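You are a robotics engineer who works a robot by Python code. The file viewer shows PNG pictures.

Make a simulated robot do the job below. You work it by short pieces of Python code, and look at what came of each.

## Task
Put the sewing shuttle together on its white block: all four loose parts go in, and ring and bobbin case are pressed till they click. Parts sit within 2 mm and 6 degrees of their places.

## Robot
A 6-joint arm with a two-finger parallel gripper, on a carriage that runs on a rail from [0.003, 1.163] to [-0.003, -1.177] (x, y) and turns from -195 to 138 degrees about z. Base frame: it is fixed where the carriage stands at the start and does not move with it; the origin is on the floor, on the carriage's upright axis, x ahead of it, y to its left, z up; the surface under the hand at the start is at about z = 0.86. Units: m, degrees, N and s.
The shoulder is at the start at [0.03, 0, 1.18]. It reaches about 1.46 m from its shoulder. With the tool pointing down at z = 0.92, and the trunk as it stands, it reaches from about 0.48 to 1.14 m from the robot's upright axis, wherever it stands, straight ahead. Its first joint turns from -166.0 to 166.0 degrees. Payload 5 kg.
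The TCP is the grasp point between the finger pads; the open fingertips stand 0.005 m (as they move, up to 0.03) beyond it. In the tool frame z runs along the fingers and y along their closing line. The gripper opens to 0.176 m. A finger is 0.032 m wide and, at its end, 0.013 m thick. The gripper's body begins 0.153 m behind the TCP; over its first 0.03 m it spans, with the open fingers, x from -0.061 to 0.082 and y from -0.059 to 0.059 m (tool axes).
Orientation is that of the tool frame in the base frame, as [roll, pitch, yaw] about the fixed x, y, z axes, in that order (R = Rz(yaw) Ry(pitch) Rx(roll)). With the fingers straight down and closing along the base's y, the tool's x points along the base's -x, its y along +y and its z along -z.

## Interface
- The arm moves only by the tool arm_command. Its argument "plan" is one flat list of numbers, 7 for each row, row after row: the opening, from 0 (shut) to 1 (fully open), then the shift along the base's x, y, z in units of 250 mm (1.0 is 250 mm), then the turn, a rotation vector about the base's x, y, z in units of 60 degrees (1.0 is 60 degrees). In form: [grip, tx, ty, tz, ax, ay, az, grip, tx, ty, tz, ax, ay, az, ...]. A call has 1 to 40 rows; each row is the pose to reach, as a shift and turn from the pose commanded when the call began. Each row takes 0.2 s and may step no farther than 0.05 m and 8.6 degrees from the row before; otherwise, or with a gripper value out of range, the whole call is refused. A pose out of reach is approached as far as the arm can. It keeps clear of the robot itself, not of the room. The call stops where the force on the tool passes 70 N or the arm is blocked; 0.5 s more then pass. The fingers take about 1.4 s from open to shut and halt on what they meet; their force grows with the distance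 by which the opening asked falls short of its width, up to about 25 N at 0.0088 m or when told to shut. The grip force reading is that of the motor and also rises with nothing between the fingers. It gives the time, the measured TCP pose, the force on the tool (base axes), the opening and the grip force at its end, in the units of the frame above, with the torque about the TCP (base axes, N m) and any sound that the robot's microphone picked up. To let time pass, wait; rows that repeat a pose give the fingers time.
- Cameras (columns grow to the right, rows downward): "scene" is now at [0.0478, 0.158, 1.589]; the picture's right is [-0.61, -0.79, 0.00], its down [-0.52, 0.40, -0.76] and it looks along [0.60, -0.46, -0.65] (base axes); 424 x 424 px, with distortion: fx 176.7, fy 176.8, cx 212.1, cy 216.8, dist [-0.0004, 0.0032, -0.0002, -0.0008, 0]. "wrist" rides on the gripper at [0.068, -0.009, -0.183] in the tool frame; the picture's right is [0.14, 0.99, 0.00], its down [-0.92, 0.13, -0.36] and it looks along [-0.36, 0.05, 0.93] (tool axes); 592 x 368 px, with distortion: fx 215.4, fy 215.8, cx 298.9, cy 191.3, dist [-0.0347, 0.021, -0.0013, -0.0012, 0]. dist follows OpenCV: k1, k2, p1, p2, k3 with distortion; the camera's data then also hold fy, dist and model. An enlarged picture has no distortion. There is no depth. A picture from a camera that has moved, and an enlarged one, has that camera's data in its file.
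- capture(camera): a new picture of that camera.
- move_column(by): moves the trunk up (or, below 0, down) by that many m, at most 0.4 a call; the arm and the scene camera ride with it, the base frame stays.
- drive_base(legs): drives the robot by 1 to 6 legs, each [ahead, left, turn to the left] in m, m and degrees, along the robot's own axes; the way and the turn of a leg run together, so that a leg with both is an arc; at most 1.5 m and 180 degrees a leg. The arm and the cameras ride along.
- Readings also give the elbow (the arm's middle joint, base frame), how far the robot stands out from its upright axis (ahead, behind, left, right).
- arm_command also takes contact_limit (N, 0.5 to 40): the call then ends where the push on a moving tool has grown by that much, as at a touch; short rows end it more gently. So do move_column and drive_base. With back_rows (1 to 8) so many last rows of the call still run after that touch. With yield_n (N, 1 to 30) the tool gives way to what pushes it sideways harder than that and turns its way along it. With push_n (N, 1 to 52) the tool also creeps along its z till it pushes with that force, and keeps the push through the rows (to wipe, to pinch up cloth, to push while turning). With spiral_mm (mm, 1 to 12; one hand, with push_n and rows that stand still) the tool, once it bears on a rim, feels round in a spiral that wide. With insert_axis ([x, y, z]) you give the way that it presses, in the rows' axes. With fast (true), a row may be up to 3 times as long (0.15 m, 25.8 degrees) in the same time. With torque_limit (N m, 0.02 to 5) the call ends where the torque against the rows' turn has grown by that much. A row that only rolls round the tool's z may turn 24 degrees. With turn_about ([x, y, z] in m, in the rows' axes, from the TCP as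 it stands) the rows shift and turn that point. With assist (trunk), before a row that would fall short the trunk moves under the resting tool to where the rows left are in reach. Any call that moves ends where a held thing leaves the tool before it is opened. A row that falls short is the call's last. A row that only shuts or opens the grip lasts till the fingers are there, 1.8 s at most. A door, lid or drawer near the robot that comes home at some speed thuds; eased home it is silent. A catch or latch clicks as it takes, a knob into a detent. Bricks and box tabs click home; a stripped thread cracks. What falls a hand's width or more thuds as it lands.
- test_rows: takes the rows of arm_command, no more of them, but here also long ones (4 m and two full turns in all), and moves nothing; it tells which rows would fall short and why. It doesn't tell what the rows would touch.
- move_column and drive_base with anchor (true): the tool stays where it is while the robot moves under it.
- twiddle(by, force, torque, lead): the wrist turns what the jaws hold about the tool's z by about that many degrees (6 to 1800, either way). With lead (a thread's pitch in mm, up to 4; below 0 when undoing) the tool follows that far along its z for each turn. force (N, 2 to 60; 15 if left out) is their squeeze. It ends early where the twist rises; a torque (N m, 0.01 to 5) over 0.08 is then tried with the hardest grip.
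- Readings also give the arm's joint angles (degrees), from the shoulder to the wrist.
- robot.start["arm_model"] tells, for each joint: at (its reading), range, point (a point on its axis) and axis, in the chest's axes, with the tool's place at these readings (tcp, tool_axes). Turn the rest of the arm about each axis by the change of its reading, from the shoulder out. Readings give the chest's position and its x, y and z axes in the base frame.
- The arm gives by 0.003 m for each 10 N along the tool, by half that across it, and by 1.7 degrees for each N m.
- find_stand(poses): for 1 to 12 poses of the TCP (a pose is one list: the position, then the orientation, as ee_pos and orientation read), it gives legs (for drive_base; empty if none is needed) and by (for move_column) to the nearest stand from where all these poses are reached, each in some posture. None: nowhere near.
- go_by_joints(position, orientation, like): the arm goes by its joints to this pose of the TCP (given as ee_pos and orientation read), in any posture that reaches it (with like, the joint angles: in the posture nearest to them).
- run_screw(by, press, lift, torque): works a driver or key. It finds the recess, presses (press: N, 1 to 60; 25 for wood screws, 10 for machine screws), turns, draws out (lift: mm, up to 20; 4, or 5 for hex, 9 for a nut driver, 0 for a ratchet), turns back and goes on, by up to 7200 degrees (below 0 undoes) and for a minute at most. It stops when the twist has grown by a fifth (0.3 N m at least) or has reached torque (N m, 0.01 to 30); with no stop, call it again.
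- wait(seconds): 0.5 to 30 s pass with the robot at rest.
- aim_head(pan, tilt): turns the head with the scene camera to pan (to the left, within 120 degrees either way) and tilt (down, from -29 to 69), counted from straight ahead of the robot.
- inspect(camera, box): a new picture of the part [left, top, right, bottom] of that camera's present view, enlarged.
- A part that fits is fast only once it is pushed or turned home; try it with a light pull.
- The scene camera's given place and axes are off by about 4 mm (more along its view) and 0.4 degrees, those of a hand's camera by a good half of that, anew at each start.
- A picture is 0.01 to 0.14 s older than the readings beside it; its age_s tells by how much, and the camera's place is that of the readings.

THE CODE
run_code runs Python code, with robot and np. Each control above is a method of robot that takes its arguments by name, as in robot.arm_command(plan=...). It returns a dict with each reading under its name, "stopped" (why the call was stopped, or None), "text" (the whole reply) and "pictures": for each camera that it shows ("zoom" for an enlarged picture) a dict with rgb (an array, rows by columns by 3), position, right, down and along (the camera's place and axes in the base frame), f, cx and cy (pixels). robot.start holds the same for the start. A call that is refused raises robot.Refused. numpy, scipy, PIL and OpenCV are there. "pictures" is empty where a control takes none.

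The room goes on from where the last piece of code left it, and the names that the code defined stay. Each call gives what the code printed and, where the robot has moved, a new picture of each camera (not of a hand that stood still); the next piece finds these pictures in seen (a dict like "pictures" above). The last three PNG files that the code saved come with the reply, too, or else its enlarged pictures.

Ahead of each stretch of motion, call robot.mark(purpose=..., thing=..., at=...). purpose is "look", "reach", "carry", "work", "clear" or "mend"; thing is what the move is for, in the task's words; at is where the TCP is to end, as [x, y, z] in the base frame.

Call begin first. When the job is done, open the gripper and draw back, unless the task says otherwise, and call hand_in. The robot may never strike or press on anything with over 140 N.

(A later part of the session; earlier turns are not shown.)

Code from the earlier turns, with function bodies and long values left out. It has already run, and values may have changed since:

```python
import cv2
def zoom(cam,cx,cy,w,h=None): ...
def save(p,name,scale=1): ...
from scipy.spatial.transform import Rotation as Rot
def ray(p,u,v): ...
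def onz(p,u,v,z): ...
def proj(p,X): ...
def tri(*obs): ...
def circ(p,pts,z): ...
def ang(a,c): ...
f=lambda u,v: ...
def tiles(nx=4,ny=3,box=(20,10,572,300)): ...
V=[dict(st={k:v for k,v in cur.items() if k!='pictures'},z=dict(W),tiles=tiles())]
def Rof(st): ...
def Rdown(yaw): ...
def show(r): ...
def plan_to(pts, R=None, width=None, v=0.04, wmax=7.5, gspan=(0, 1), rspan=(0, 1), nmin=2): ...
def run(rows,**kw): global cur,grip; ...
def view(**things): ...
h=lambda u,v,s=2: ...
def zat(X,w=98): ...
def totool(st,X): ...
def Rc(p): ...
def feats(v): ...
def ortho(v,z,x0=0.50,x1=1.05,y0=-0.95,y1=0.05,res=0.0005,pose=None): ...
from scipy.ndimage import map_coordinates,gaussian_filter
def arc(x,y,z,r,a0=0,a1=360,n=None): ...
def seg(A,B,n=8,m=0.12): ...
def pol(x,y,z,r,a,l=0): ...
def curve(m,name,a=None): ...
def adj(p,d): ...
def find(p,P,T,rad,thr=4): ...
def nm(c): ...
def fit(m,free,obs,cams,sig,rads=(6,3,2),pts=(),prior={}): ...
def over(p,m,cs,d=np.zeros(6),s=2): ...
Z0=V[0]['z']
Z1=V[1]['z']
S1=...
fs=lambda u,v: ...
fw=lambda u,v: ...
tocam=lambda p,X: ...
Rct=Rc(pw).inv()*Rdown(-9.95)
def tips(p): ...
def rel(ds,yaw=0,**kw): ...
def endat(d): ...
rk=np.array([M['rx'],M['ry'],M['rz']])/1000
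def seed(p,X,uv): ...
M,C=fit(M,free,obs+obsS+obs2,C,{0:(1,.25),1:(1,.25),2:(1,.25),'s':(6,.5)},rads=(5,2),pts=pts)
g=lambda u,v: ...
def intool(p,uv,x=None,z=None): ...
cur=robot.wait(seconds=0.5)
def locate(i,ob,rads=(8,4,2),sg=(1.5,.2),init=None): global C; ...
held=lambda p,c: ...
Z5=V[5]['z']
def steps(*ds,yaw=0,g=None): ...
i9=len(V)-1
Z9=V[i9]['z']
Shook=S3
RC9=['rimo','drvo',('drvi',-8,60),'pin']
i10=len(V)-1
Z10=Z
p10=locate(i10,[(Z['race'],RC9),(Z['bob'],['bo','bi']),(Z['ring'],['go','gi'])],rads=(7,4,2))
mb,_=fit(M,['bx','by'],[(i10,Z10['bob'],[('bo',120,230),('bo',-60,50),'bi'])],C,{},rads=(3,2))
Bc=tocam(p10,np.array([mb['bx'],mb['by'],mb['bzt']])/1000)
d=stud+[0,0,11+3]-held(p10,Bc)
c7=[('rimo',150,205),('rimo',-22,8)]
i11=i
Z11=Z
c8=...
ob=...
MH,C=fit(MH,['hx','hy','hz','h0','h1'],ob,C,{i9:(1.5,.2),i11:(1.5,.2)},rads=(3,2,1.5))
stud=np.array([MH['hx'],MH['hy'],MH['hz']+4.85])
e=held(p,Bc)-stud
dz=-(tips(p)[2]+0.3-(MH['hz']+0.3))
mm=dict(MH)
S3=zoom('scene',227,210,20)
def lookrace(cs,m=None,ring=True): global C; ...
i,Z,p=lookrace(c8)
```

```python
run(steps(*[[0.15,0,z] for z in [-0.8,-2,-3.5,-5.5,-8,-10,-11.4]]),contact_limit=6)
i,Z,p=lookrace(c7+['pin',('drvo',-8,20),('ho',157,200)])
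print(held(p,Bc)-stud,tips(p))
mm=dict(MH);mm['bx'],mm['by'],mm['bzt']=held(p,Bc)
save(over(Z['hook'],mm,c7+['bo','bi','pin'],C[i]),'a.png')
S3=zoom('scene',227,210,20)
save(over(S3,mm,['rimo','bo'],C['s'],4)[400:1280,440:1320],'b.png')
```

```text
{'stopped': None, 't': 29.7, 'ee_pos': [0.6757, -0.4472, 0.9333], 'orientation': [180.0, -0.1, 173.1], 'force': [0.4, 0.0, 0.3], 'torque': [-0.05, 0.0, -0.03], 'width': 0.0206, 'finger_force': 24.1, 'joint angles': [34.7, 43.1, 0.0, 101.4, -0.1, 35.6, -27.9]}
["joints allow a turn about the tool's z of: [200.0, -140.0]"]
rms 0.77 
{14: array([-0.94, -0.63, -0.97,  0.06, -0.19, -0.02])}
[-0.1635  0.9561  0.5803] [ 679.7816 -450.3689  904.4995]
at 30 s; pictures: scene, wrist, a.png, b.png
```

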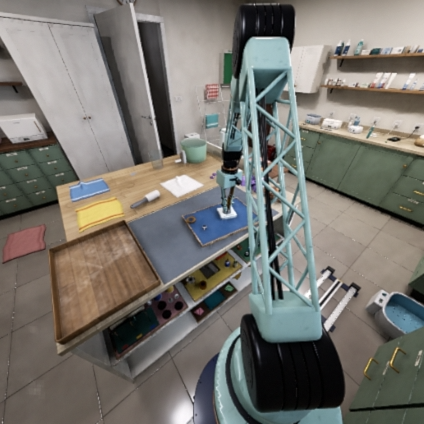

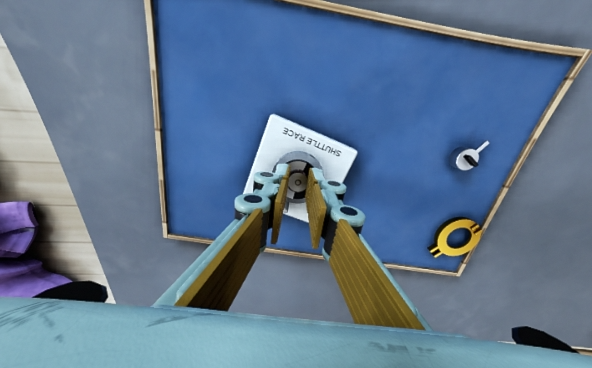

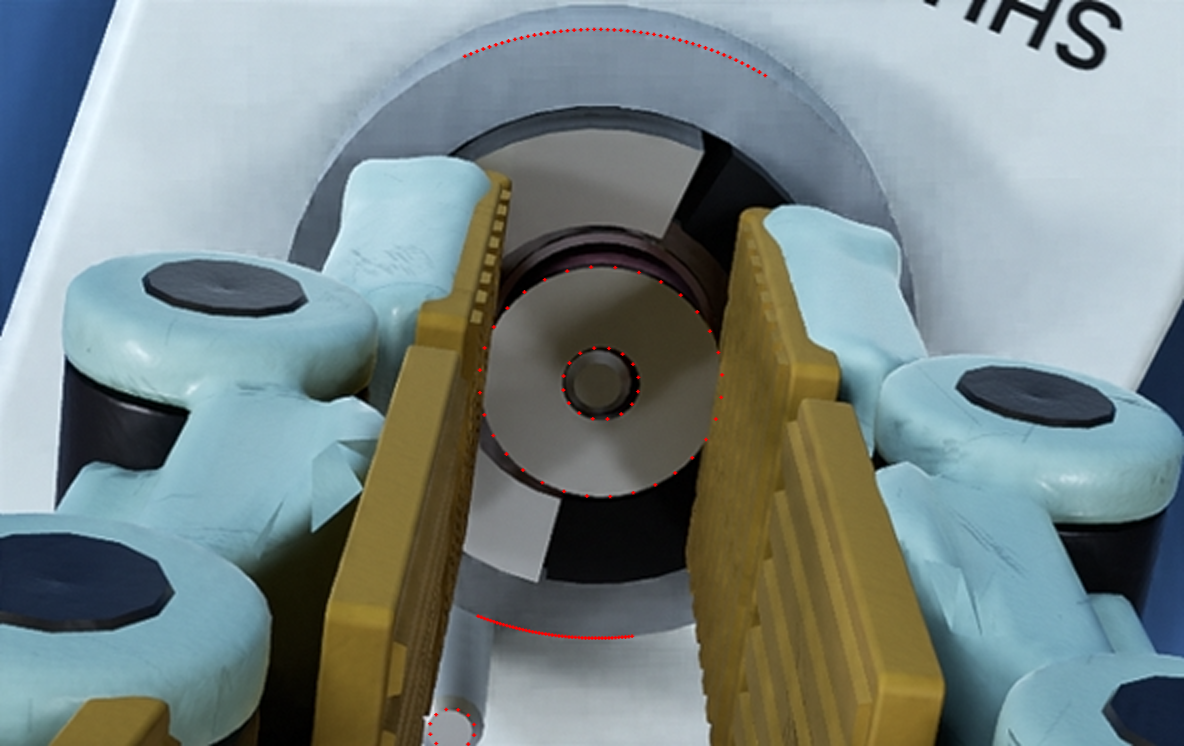

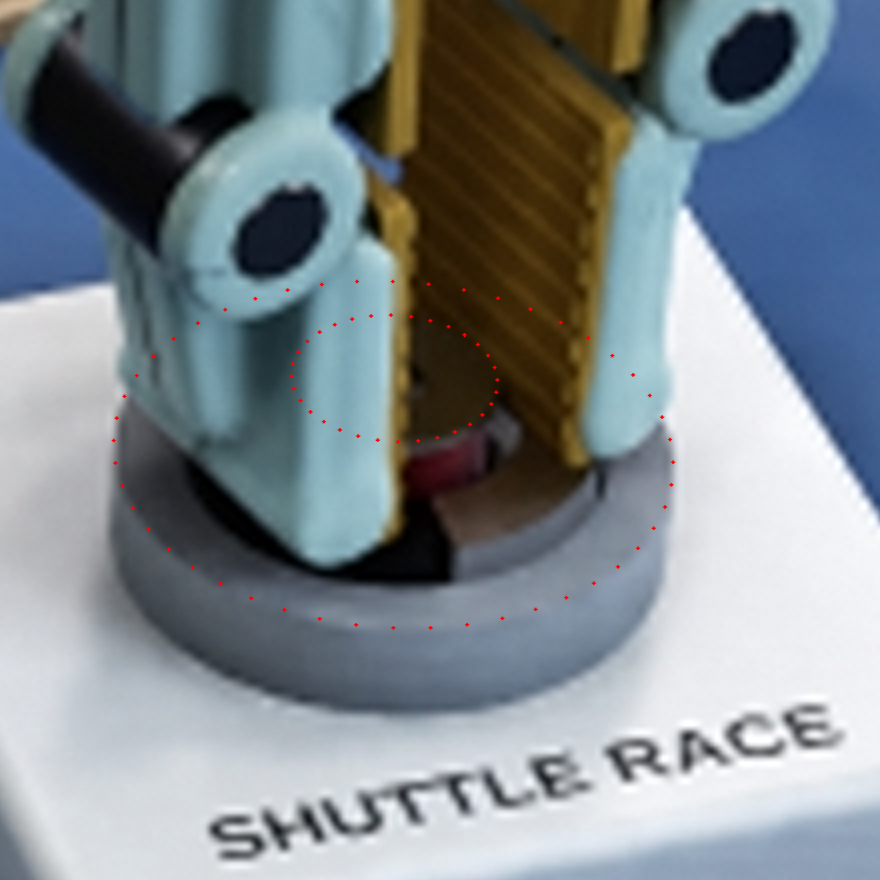

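```python
def extra(m,name,a):
    G=(m['gx'],m['gy'])
    if name=='fk':
        s,w=a[:2];l=s*(m['gfo'] if w=='o' else m['gfi']);z=m['gz']+(m['gbz'] if len(a)>2 else -0.1)
        return seg(pol(*G,z,28,m['ga'],l),pol(*G,z,m['gfl'],m['ga'],l))
    if name=='fe': return seg(pol(*G,m['gz'],m['gfl'],m['ga'],a[0]*m['gfi']),pol(*G,m['gz'],m['gfl'],m['ga'],a[0]*m['gfo']),n=3,m=.3)
    if name=='rb':
        s,w=a;l=s*(m['gro'] if w=='o' else m['gri']);z=m['gz']+m['grz']
        return seg(pol(*G,z,m['gr0'],m['ga']+180,l),pol(*G,z,m['gr1'],m['ga']+180,l))
    if name=='re': z=m['gz']+m['grz'];return seg(pol(*G,z,m['gr1'],m['ga']+180,a[0]*m['gri']),pol(*G,z,m['gr1'],m['ga']+180,a[0]*m['gro']),n=3,m=.3)
    if name=='gb': return arc(*G,m['gz']+m['gbz'],m['gRo'],*a,n=16)
    if name=='gib': return arc(*G,m['gz']+m['giz'],m['gRi'],*a,n=16)
    K=(m['kx'],m['ky'])
    if name=='kt': return arc(*K,m['kz'],m['kRt'],*(a or (m['ka']+15,m['ka']+345)),n=32)
    if name=='ko': return arc(*K,m['kz']-0.6,m['kR'],*a,n=20)
    if name=='kb': return arc(*K,m['kz']+m['kbz'],m['kR'],*a,n=20)
    if name=='kf': return seg(pol(*K,m['kz']+m['kfz'],13,m['ka'],a[0]*m['kfw']),pol(*K,m['kz']+m['kfz'],m['kfl'],m['ka'],a[0]*m['kfw']),n=12)
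    if name=='ke': return seg(pol(*K,m['kz']+m['kfz'],m['kfl'],m['ka'],-m['kfw']),pol(*K,m['kz']+m['kfz'],m['kfl'],m['ka'],m['kfw']),n=3,m=.3)
    raise KeyError(name)
q0=adj(Z0['ring'],C[0]);q9=adj(Z9['ring'],C[i9]);G=np.array([M['gx'],M['gy']])
def loc(X,c,a): 
    d=X[:2]*1000-c;a=np.radians(a);return np.round([d@[np.cos(a),np.sin(a)],d@[-np.sin(a),np.cos(a)],X[2]*1000],2)
for uv in [(279,535),(293,554),(324,598),(338,617),(368,470),(378,494),(407,542),(427,559)]: print(loc(onz(q9,*h(*uv),M['gz']/1000),G,-48.4))
for a,b in [((409,112),(855,188)),((434,147),(893,259)),((376,132),(781,243)),((399,166),(818,310))]:
    X,e=tri((q0,*a),(q9,*h(*b)));print('rib',loc(X,G,131.6),e)
for z in (0.871,0.873,0.875,0.877):
    print(z,'outer top edge',[loc(onz(q0,*uv,z),G,82)[:2] for uv in[(533,0),(398,358)]],[loc(onz(q9,*h(*uv),z),G,82)[:2] for uv in[(1058,0),(686,744)]])
print('inner',[loc(onz(q9,*h(*uv),0.8712),G,82)[:2] for uv in[(972,0),(611,744)]],[loc(onz(q0,*uv,0.8712),G,82)[:2] for uv in[(502,0),(366,358)]])
k0=adj(Z0['case'],C[0]);k5=adj(Z5['case'],C[5]);save(Z5['case'],'a.png',2);save(Z10['case'],'b.png',2);save(S1['case']['rgb'][150:270,150:270],'c.png',6)
```

```text
[ 39.05  -6.41 878.36]
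[ 38.92  -3.18 878.36]
[ 38.75   4.29 878.36]
[ 38.62   7.6  878.36]
[ 27.27  -6.87 878.36]
[ 27.74  -3.42 878.36]
[ 27.88   4.26 878.36]
[ 27.05   7.77 878.36]
rib [ 26.85   3.94 882.24] [0.12, 0.12]
rib [ 26.85  -6.18 882.47] [0.16, 0.16]
rib [ 18.35   3.43 882.05] [0.02, 0.02]
rib [ 18.17  -6.08 882.61] [0.07, 0.07]
0.871 outer top edge [array([34.54, 50.17]), array([ 35.07, -44.94])] [array([36.76, 45.9 ]), array([ 36.92, -45.62])]
0.873 outer top edge [array([33.92, 51.14]), array([ 34.45, -43.59])] [array([34.85, 45.68]), array([ 35.01, -45.02])]
0.875 outer top edge [array([33.29, 52.11]), array([ 33.82, -42.24])] [array([32.93, 45.47]), array([ 33.09, -44.42])]
0.877 outer top edge [array([32.67, 53.08]), array([ 33.19, -40.9 ])] [array([31.01, 45.25]), array([ 31.17, -43.83])]
inner [array([27.14, 44.36]), array([ 27.25, -47.09])] [array([28.11, 48.45]), array([ 28.06, -46.79])]
at 30 s; pictures: a.png, b.png, c.png
```

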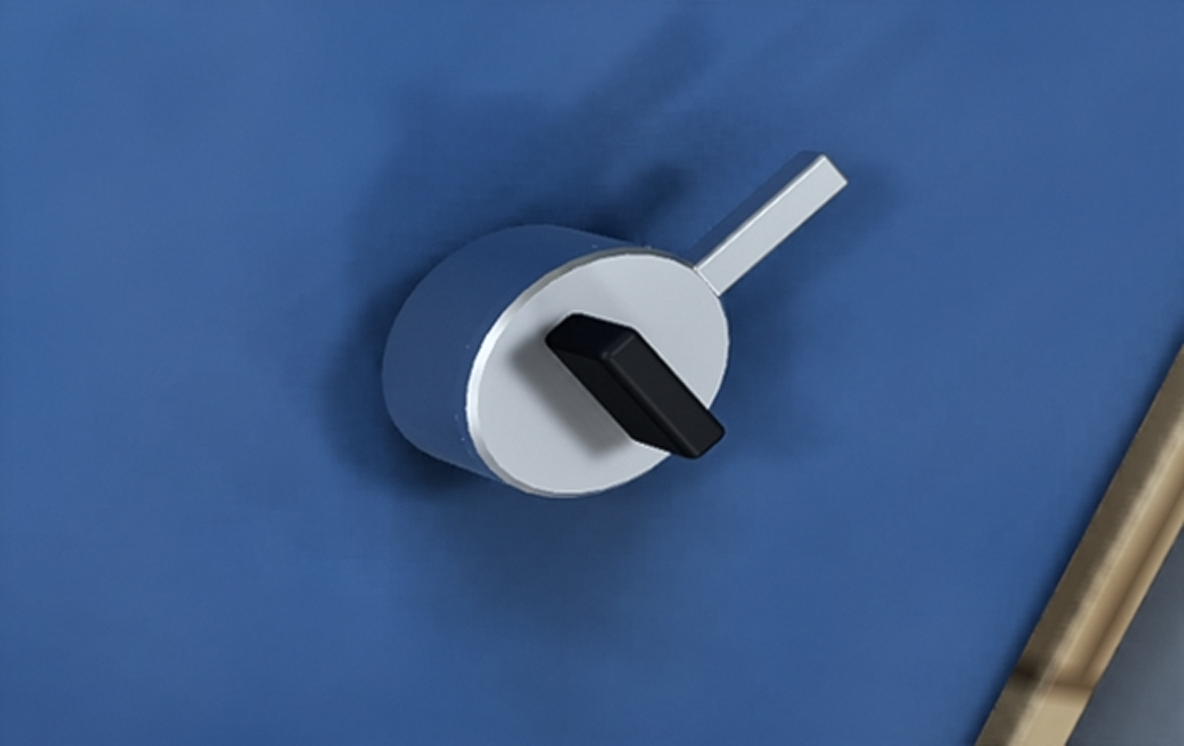

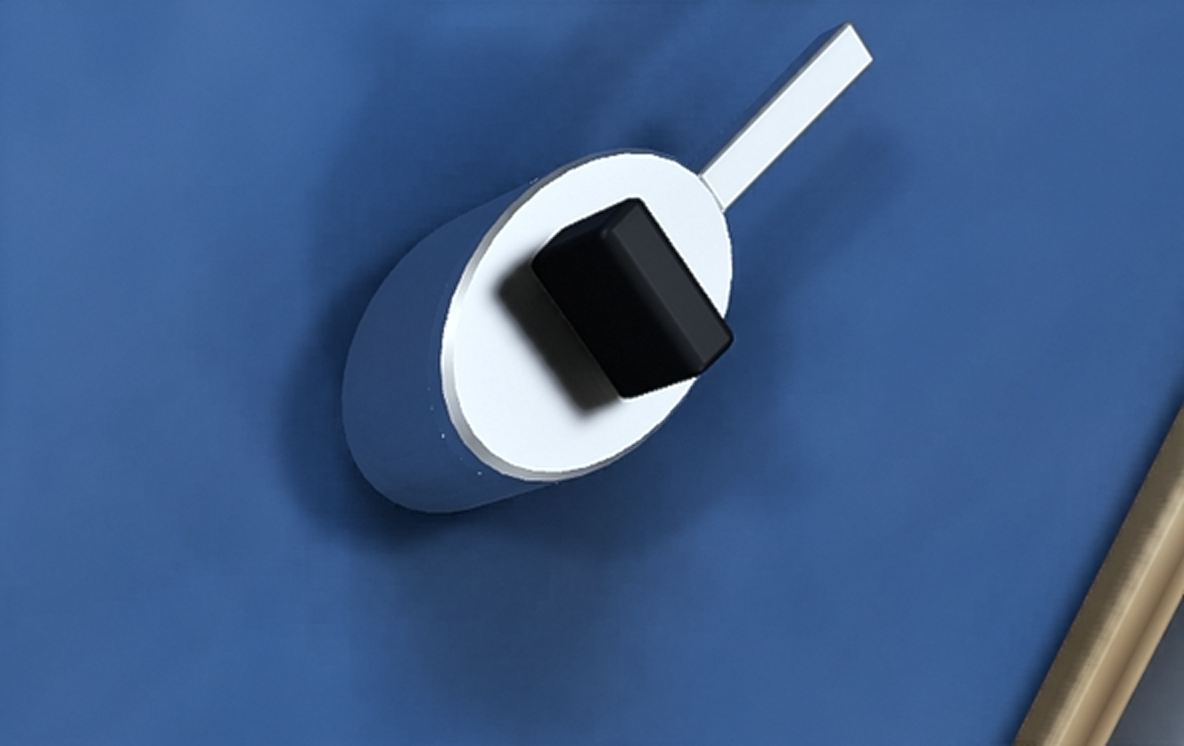

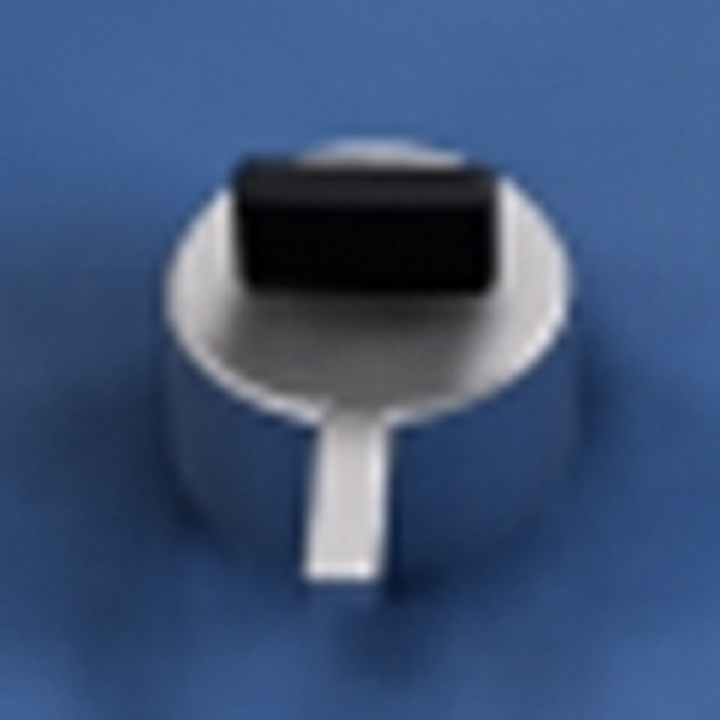

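```python
M.update(ga=-47.6,gfi=3.7,gfo=7.2,gfl=39,gbz=-7.2,giz=-3,gri=2.9,gro=6.2,grz=4,gr0=18.2,gr1=27)
FK=[('fk',1,'o'),('fk',-1,'i'),('fe',1),('fe',-1)]
ob=[(0,Z0['ring'],FK+[('fk',1,'i'),('fk',-1,'o')]),(i9,Z9['ring'],FK+[('gb',200,280),('gib',30,110)]),(i11,Z11['ring'],FK)]
M,_=fit(M,['ga','gfi','gfo','gfl','gbz','giz'],ob,C,{},rads=(3,2))
def zat(X,w=98):
    yw=(Rof(cur)*Rdown(0).inv()).as_rotvec(degrees=True)[2];o=np.array([3.6,-2.6,0])/1000
    sh=o-Rot.from_euler('z',yw+8,degrees=True).apply(o)
    p=robot.capture(camera='wrist')['pictures']['wrist'];u,v=proj(p,np.array(X)-sh)[0];hh=w*368/592
    q=zoom('wrist',float(np.clip(u,w/2+.01,591.99-w/2)),float(np.clip(v,hh/2+.01,367.99-hh/2)),w);q['position']=q['position']+sh;return q
t0=tips(p)
robot.mark(purpose='clear',thing='bobbin',at=endat([0,0,12]))
run(steps([0,0,0],g=0.028/0.176)+steps([0,0,4],[0,0,12],g=0.030/0.176))
gk=np.array([M['gx'],M['gy'],M['gz']])/1000
d=gk*1000+[0,0,4]-t0-[0,0,12];print(d)
robot.mark(purpose='reach',thing='ring',at=endat(d-[0,0,9]))
run(rel([[2,6,25],[d[0],d[1],20],d],yaw=-80,width=0.064,v=0.03,gspan=(0.1,0.7),rspan=(0.05,0.85)))
Z=view(ring=(gk,120),race=(rk,110),case=([0.655,-0.260,0.885],98));i15=len(V)-1;Z15=Z
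S3=zoom('scene',227,212,20)
save(Z['ring'],'a.png',2);save(Z['race'],'b.png',2);save(S3['rgb'][80:280,110:310],'c.png',4)
```

```text
rms 0.3 ga=-47.87±0.05 gfi=3.58±0.03 gfo=7.42±0.03 gfl=38.87±0.03 gbz=-7.92±0.04 giz=-3.57±0.03
{}
{'stopped': None, 't': 31.2, 'ee_pos': [0.6752, -0.4487, 0.9456], 'orientation': [180.0, 0.0, 173.2], 'force': [0.0, 0.5, -0.5], 'torque': [-0.01, 0.02, 0.0], 'width': 0.0282, 'finger_force': 0.1, 'joint angles': [34.8, 42.2, 0.0, 101.4, 0.0, 36.3, -28.1]}
["joints allow a turn about the tool's z of: [200.0, -140.0]"]
[ 84.052  214.619  -34.1351]
{'stopped': None, 't': 35.6, 'ee_pos': [0.759, -0.2331, 0.9114], 'orientation': [-179.6, 0.2, 93.1], 'force': [0.0, 0.0, 0.1], 'torque': [-0.01, -0.03, 0.01], 'width': 0.0621, 'finger_force': 0.1, 'joint angles': [17.6, 43.5, 0.0, 104.5, -0.5, 32.2, 69.7]}
["joints allow a turn about the tool's z of: [100.0, -240.0]"]
at 36 s; pictures: scene, wrist, a.png, b.png, c.png
```

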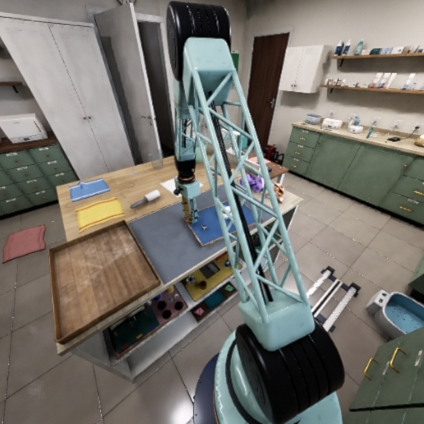

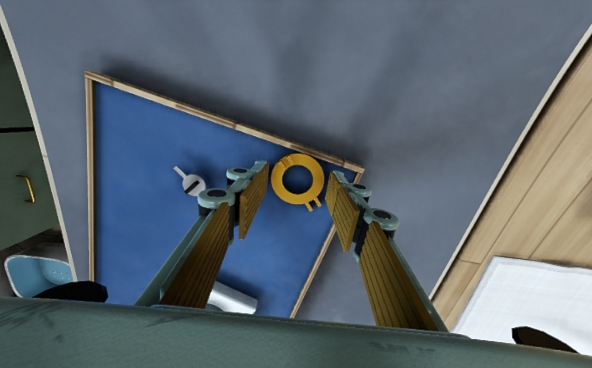

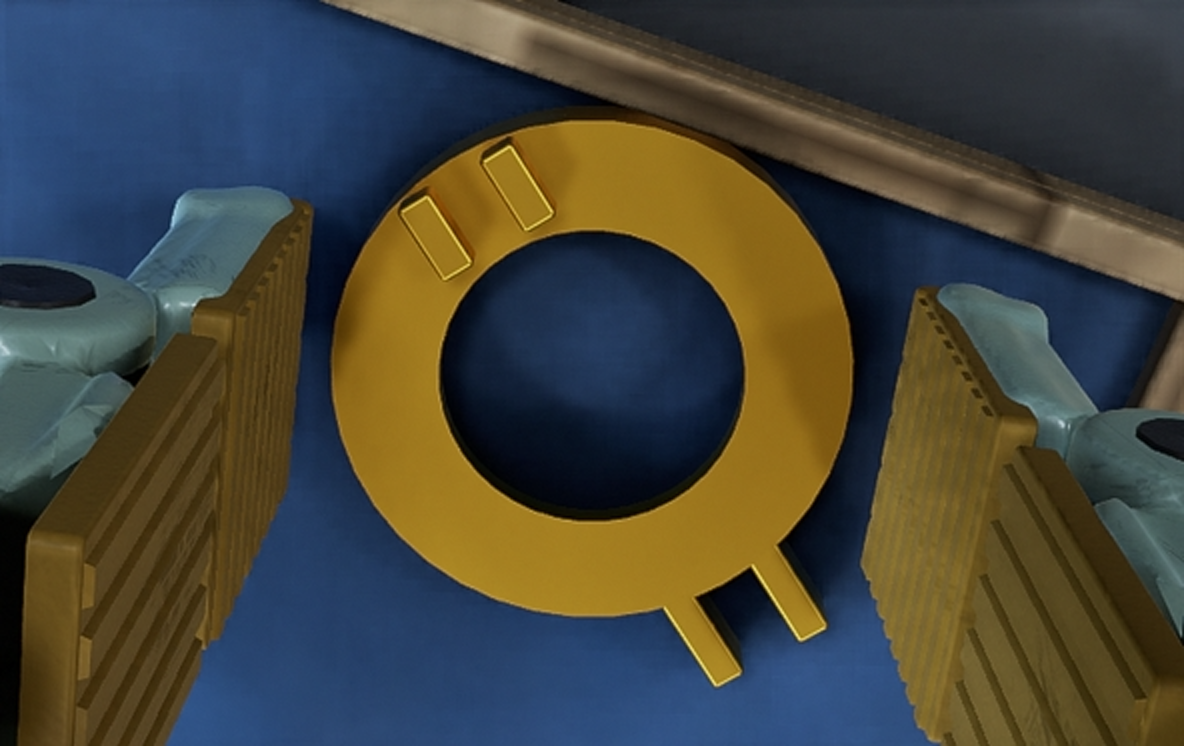

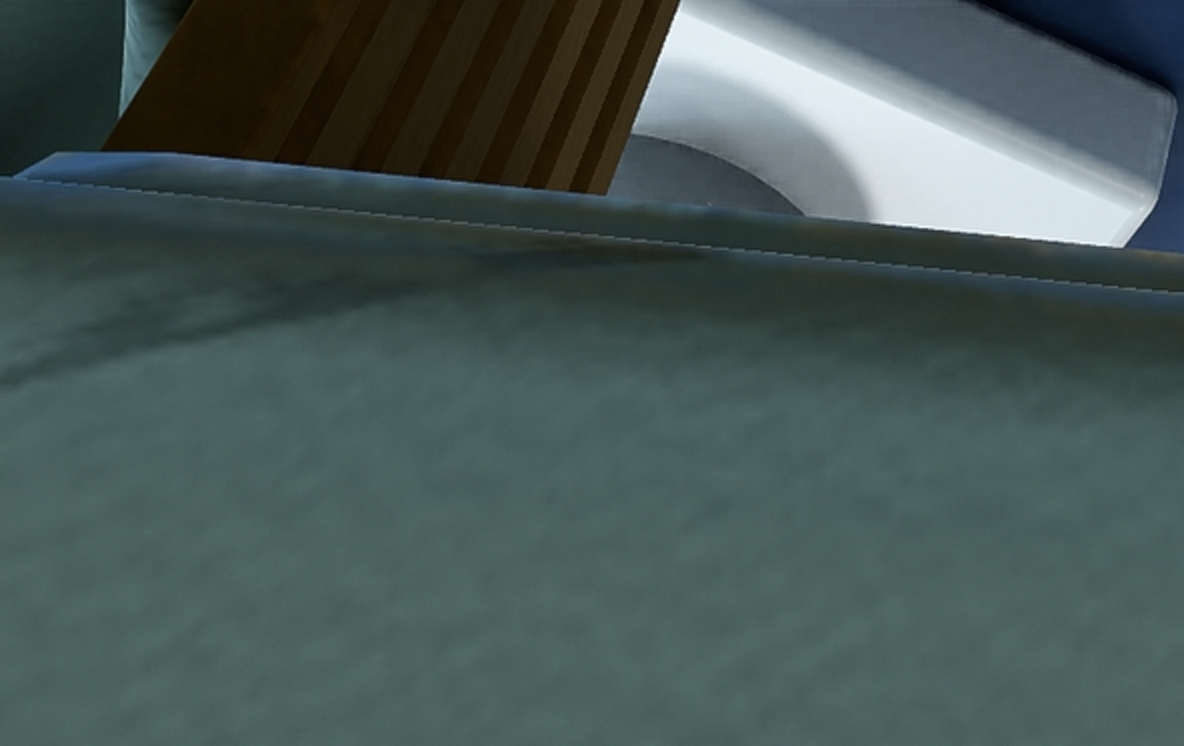

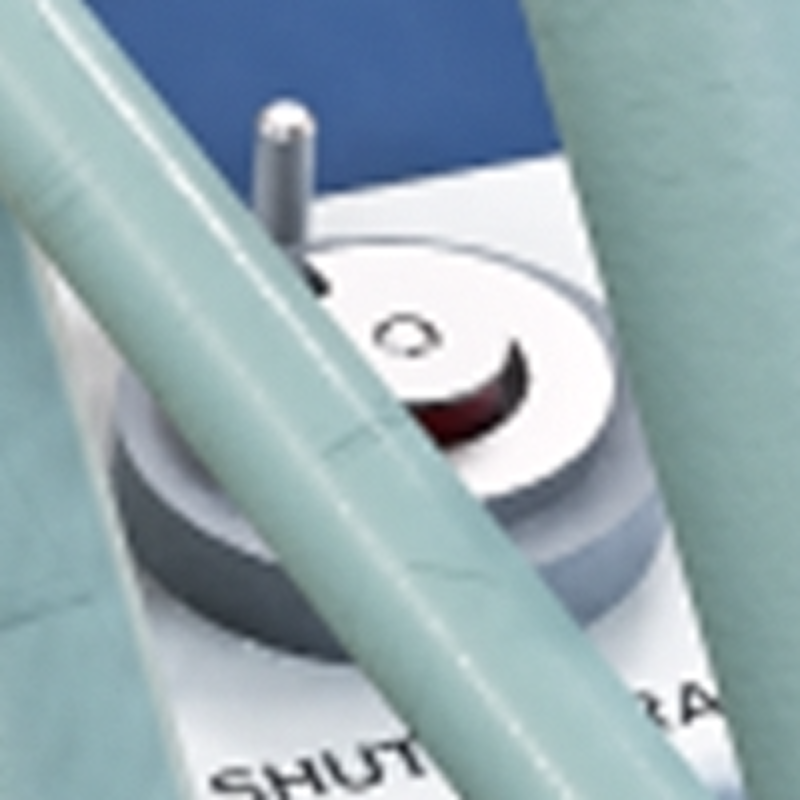

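```python
FA=FK+[('fk',1,'i'),('fk',-1,'o')]
GC=['go','gi']+FA
p15=locate(i15,[(Z15['ring'],GC)],init=seed(Z15['ring'],gk*1000,h(593,379)),rads=(6,3,2),sg=(2,.2))
e=tips(p15)-gk*1000;print(e,(Rc(p15)*Rct).apply([0,0,1]))
M,_=fit(M,['gri','gro','gr1'],[(i15,Z15['ring'],[('rb',s,w) for s in(1,-1) for w in 'io']+[('re',1),('re',-1)])],C,{},rads=(3,2))
save(over(Z15['ring'],M,GC+[('rb',s,w) for s in(1,-1) for w in 'io'],C[i15]),'c.png')
assert np.linalg.norm(e[:2])<3
d=np.array([-e[0]*0.7,-e[1]*0.5,-e[2]-5.6]);print(d)
robot.mark(purpose='reach',thing='ring',at=endat(d))
run(steps(d*[1,1,0.25],d*[1,1,0.55],d*[1,1,0.85],d),contact_limit=6)
if not cur['stopped']: run(steps([0,0,0],g=0))
Z=view(ring=(gk,120),case=([0.655,-0.260,0.885],98));i16=len(V)-1;Z16=Z
S3=zoom('scene',190.5,218,24)
save(Z['ring'],'a.png',2);save(S3['rgb'][110:330,110:330],'b.png',4)
```

```text
rms 0.42 
{15: array([-0.17,  1.37,  0.16, -0.15, -0.16, -0.42])}
[0.4858 0.2695 4.2547] [-0.0078 -0.0042 -1.    ]
rms 0.9 gri=3.28±0.03 gro=6.72±0.03 gr1=26.86±0.03
{}
[-0.3401 -0.1348 -9.8547]
{'stopped': None, 't': 36.8, 'ee_pos': [0.7585, -0.2346, 0.9015], 'orientation': [-179.6, 0.1, 93.1], 'force': [-0.9, 0.5, 1.1], 'torque': [0.0, -0.01, 0.04], 'width': 0.062, 'finger_force': 0.0, 'joint angles': [17.7, 44.2, 0.0, 104.7, -0.4, 31.3, 69.6]}
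["joints allow a turn about the tool's z of: [100.0, -240.0]"]
{'stopped': None, 't': 37.8, 'ee_pos': [0.7584, -0.2347, 0.9018], 'orientation': [-179.7, 0.1, 93.3], 'force': [-0.1, 0.3, -0.7], 'torque': [0.01, -0.01, -0.01], 'width': 0.0555, 'finger_force': 24.1, 'joint angles': [17.7, 44.1, 0.0, 104.8, -0.3, 31.2, 69.4]}
['mean force: [-0.48, -0.2, 0.44]', "joints allow a turn about the tool's z of: [100.0, -240.0]"]
at 38 s; pictures: scene, wrist, c.png, a.png, b.png
```

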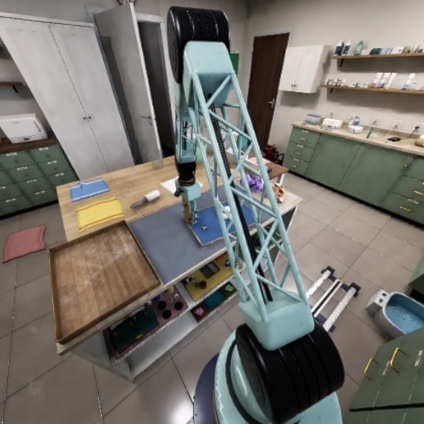

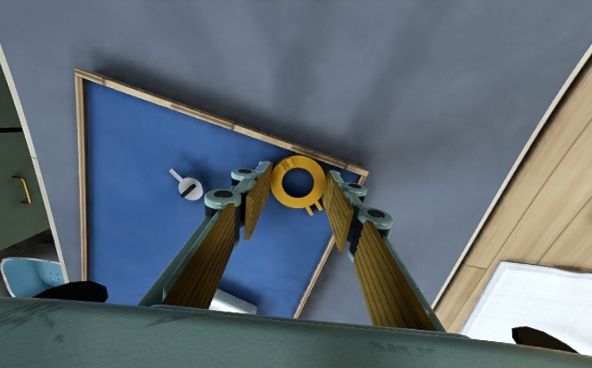

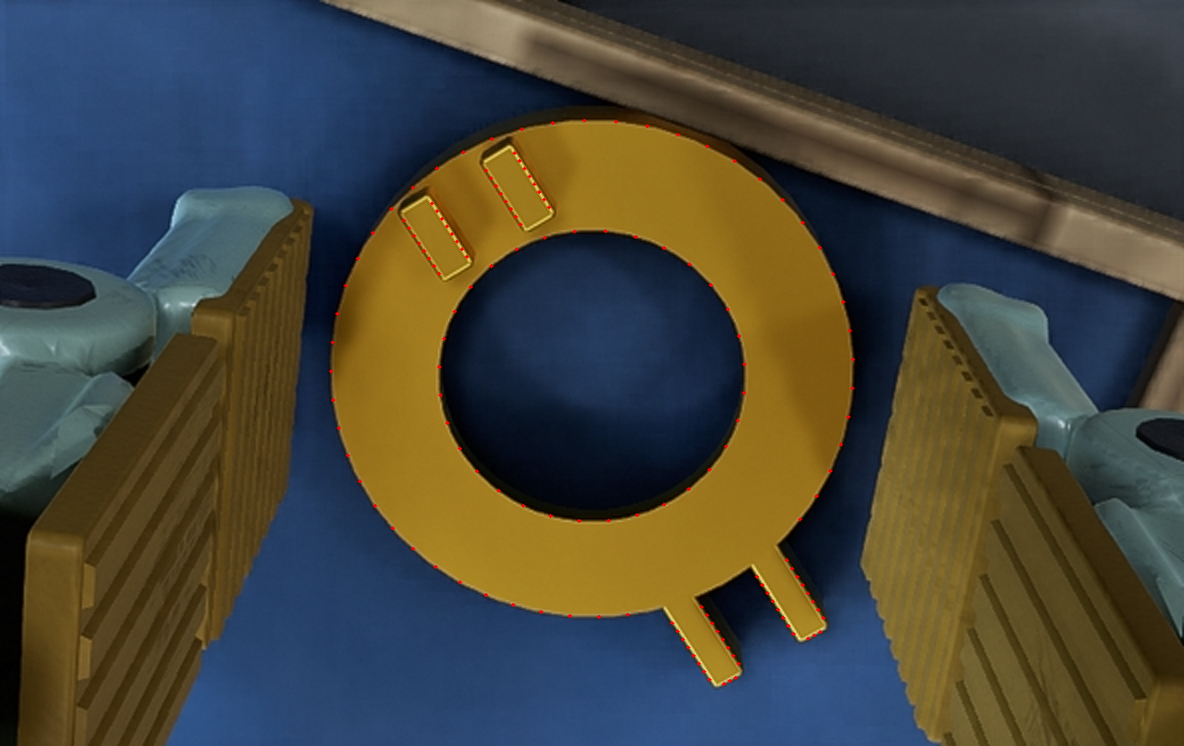

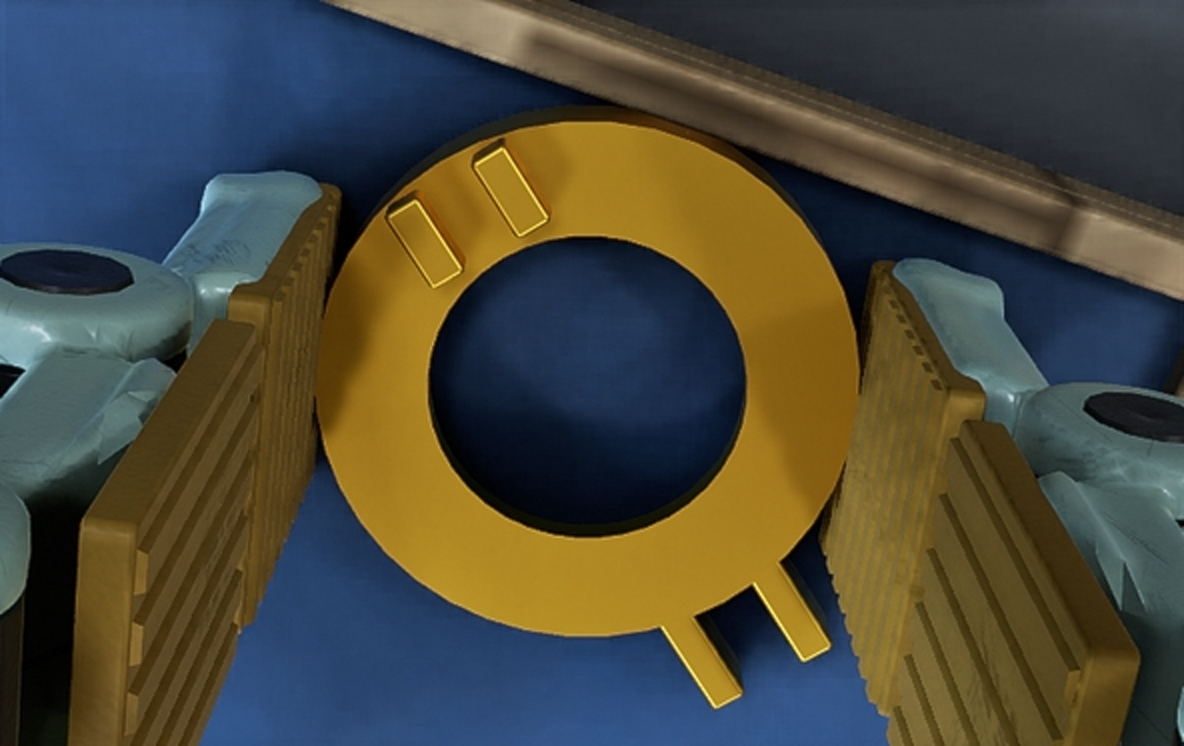

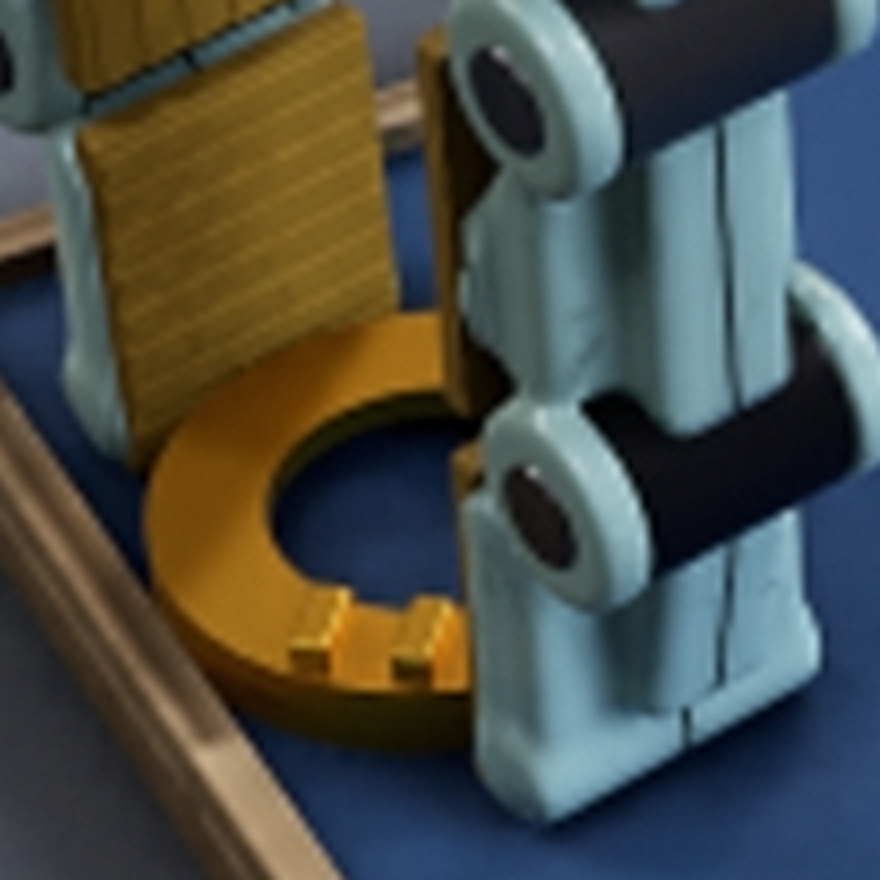

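```python
p16=locate(i16,[(Z16['ring'],GC)],init=seed(Z16['ring'],gk*1000,h(588,390)),rads=(6,3,2),sg=(2,.2))
Gc=tocam(p16,gk);Gd=Rc(p16).inv().apply(pol(0,0,0,1,M['ga']));Gn=Rc(p16).inv().apply([0,0,1]);print(tips(p16)-gk*1000)
pa=np.degrees(np.arctan2(M['py']-M['ry'],M['px']-M['rx']));print(pa)
d=np.array([M['rx'],M['ry'],M['pz']+7.9+3])-gk*1000;print(d)
robot.mark(purpose='carry',thing='ring',at=endat(d-[0,0,14.5]))
run(rel([[0,-1,d[2]+18],[d[0],d[1],d[2]+25],d],yaw=-21.0-M['ga'],v=0.03,rspan=(0.2,0.85)))
Z=view(ring=(rk+[0,0,0.016],130),block=(rk,240),case=([0.655,-0.260,0.885],98));i17=len(V)-1;Z17=Z
S3=zoom('scene',227,210,20)
save(Z['ring'],'a.png',2);save(S3['rgb'][80:320,100:340],'b.png',4);save(Z['block'],'c.png',2)
```

```text
rms 0.51 
{16: array([-0.13,  1.76, -1.28, -0.05, -0.24, -0.43])}
[ 0.0617  0.171  -5.877 ]
-20.786649875399025
[ -84.3616 -215.0462   43.7738]
{'stopped': None, 't': 41.3, 'ee_pos': [0.6764, -0.4493, 0.9457], 'orientation': [180.0, 0.0, 120.4], 'force': [-0.4, 0.1, -0.5], 'torque': [0.01, 0.02, -0.03], 'width': 0.0555, 'finger_force': 24.6, 'joint angles': [34.9, 42.3, 0.0, 101.2, 0.2, 36.5, 24.6]}
["joints allow a turn about the tool's z of: [140.0, -190.0]"]
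at 41 s; pictures: scene, wrist, a.png, b.png, c.png
```

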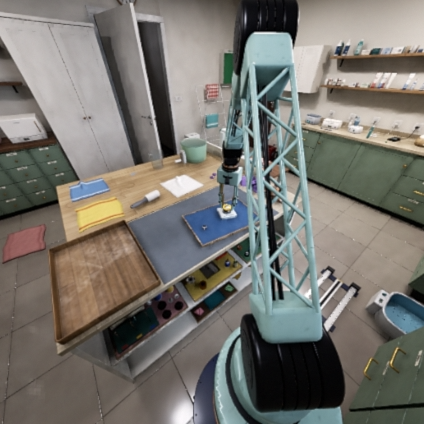

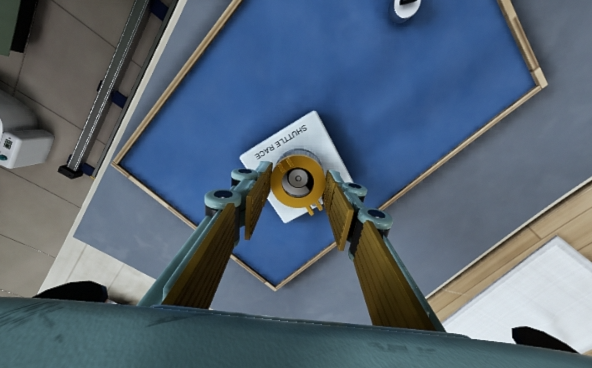

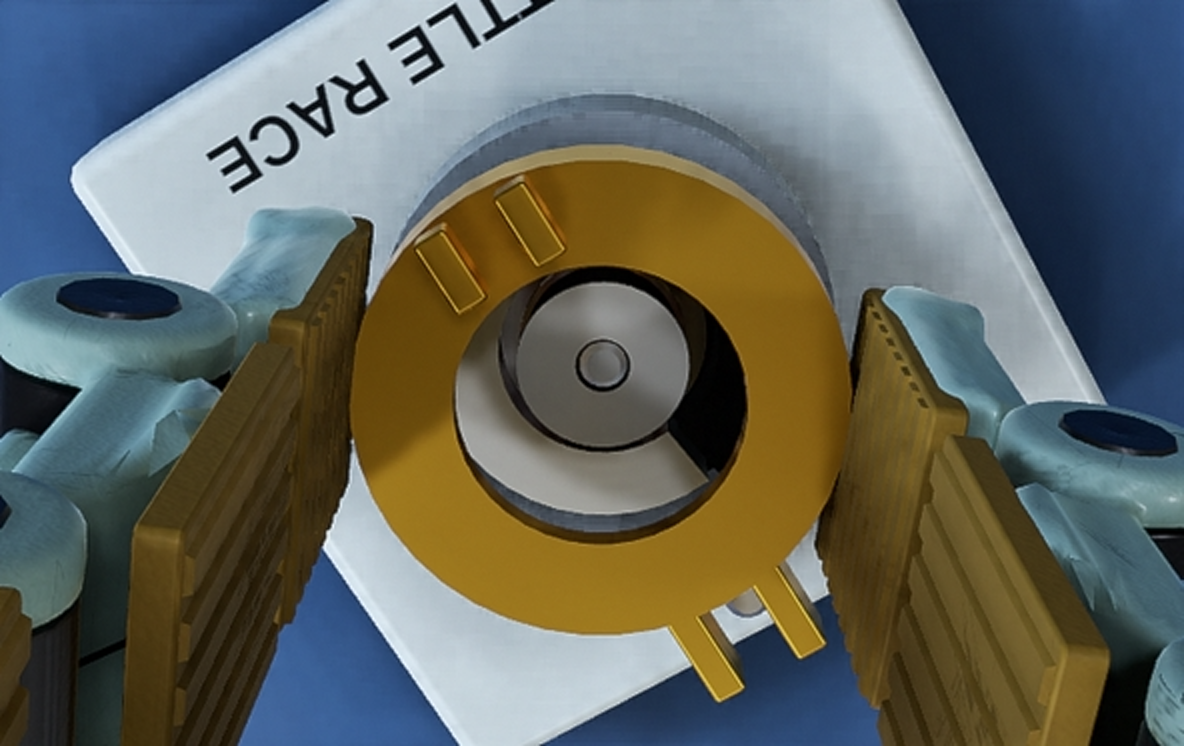

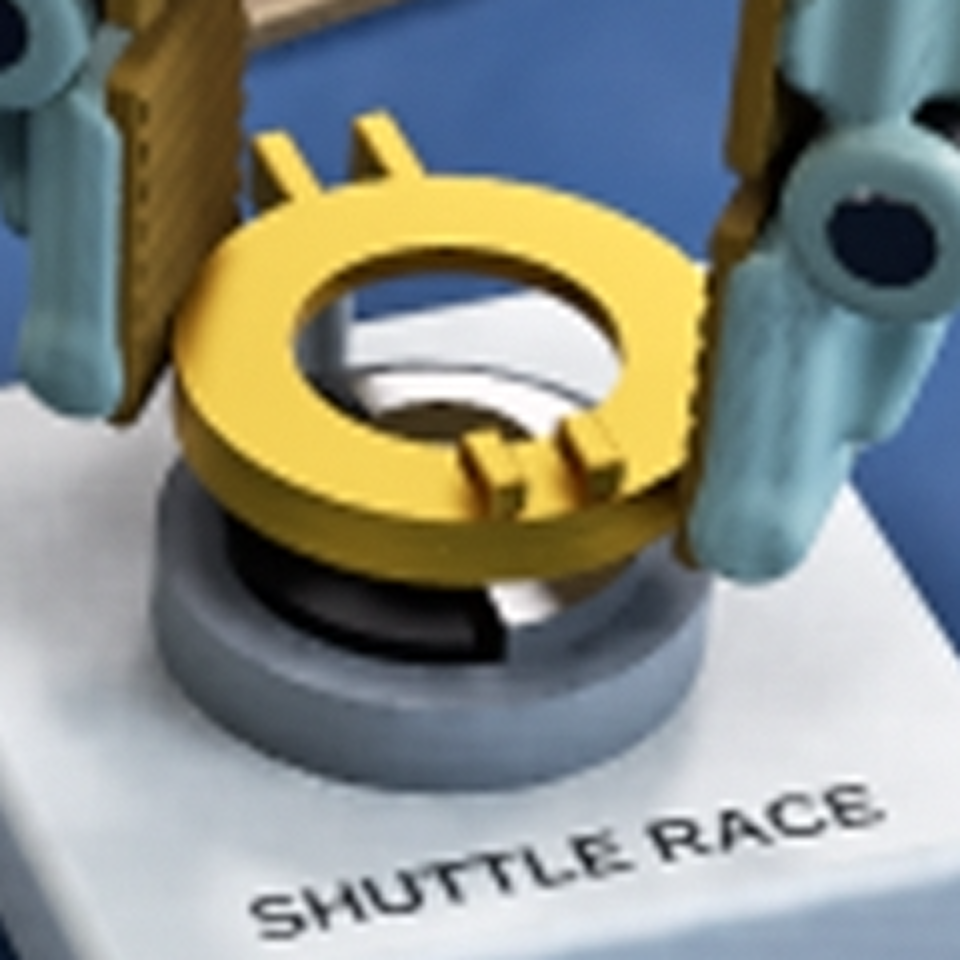

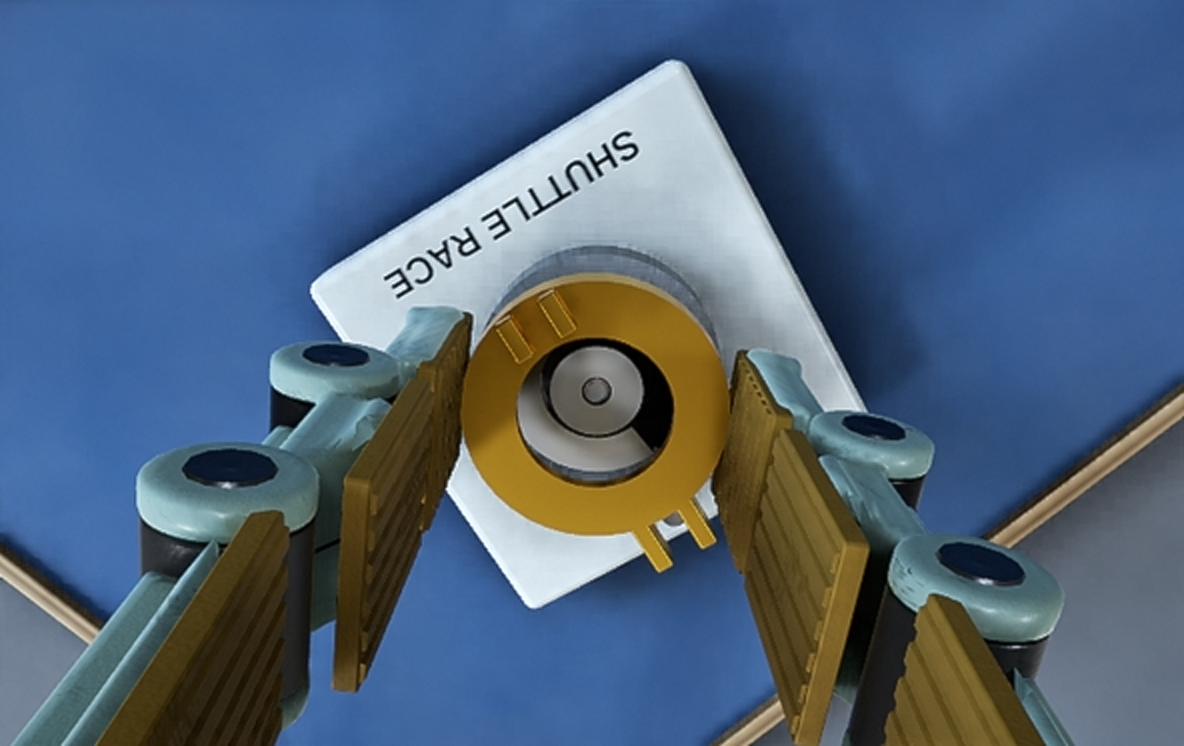

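```python
def orth(p,z,res=0.1):
    a=np.radians(-21.2);u=np.arange(-45,-30,res);v=np.arange(-36,36,res);Vv,U=np.meshgrid(v,u)
    P=np.stack([M['rx']+U*np.cos(a)-Vv*np.sin(a),M['ry']+U*np.sin(a)+Vv*np.cos(a),z+0*U],2)
    uv=proj(p,P.reshape(-1,3)/1000).reshape(U.shape+(2,)).astype(np.float32)
    return cv2.remap(np.asarray(p['rgb']).mean(2).astype(np.float32),uv[...,0],uv[...,1],cv2.INTER_CUBIC,borderValue=200),P
pa1=adj(Z1['block'],C[1]);pa5=adj(Z5['block'],C[5]);pa0=adj(Z0['block'],C[0])
hp=lambda a:a-gaussian_filter(a,10)
zs=np.arange(885,892,0.1)
for A_,B_ in((pa1,pa5),(pa1,pa0),(pa0,pa5)):
    sc=[np.corrcoef(hp(orth(A_,z)[0]).ravel(),hp(orth(B_,z)[0]).ravel())[0,1] for z in zs];print(zs[np.argmax(sc)],max(sc))
sc=[np.corrcoef(hp(orth(pa1,z)[0]).ravel(),hp(orth(pa0,z)[0]).ravel())[0,1] for z in zs];zb=zs[np.argmax(sc)]
T1,PT=orth(pa1,zb);T5,_=orth(pa5,zb);T0,_=orth(pa0,zb)
print(cv2.phaseCorrelate(hp(T1),hp(T5)),cv2.phaseCorrelate(hp(T1),hp(T0)))
T9,_=orth(adj(Z9['race'],C[i9]),zb);T11,_=orth(adj(Z11['race'],C[i11]),zb)
print(cv2.phaseCorrelate(hp(T1)[:,480:],hp(T9)[:,480:]),cv2.phaseCorrelate(hp(T1)[:,400:],hp(T11)[:,400:]))
save(np.clip(np.vstack([T0,T1,T5,T9,T11,orth(Z17['block'],zb)[0]]),0,255),'a.png')
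```

```text
889.0000000000009 0.8796735918241454
889.0000000000009 0.8960050945645343
888.9000000000009 0.9820723917490097
((-0.21045663948780202, -0.2559402015509846), 0.5645052354600695) ((-0.732419926132593, -0.19413943103565146), 0.6206756083170573)
((-0.029971760052944774, -0.25612334661011005), 0.8919978827370537) ((-0.25289649508954426, -0.11666235583359708), 0.8254245603879293)
at 41 s; pictures: a.png
```

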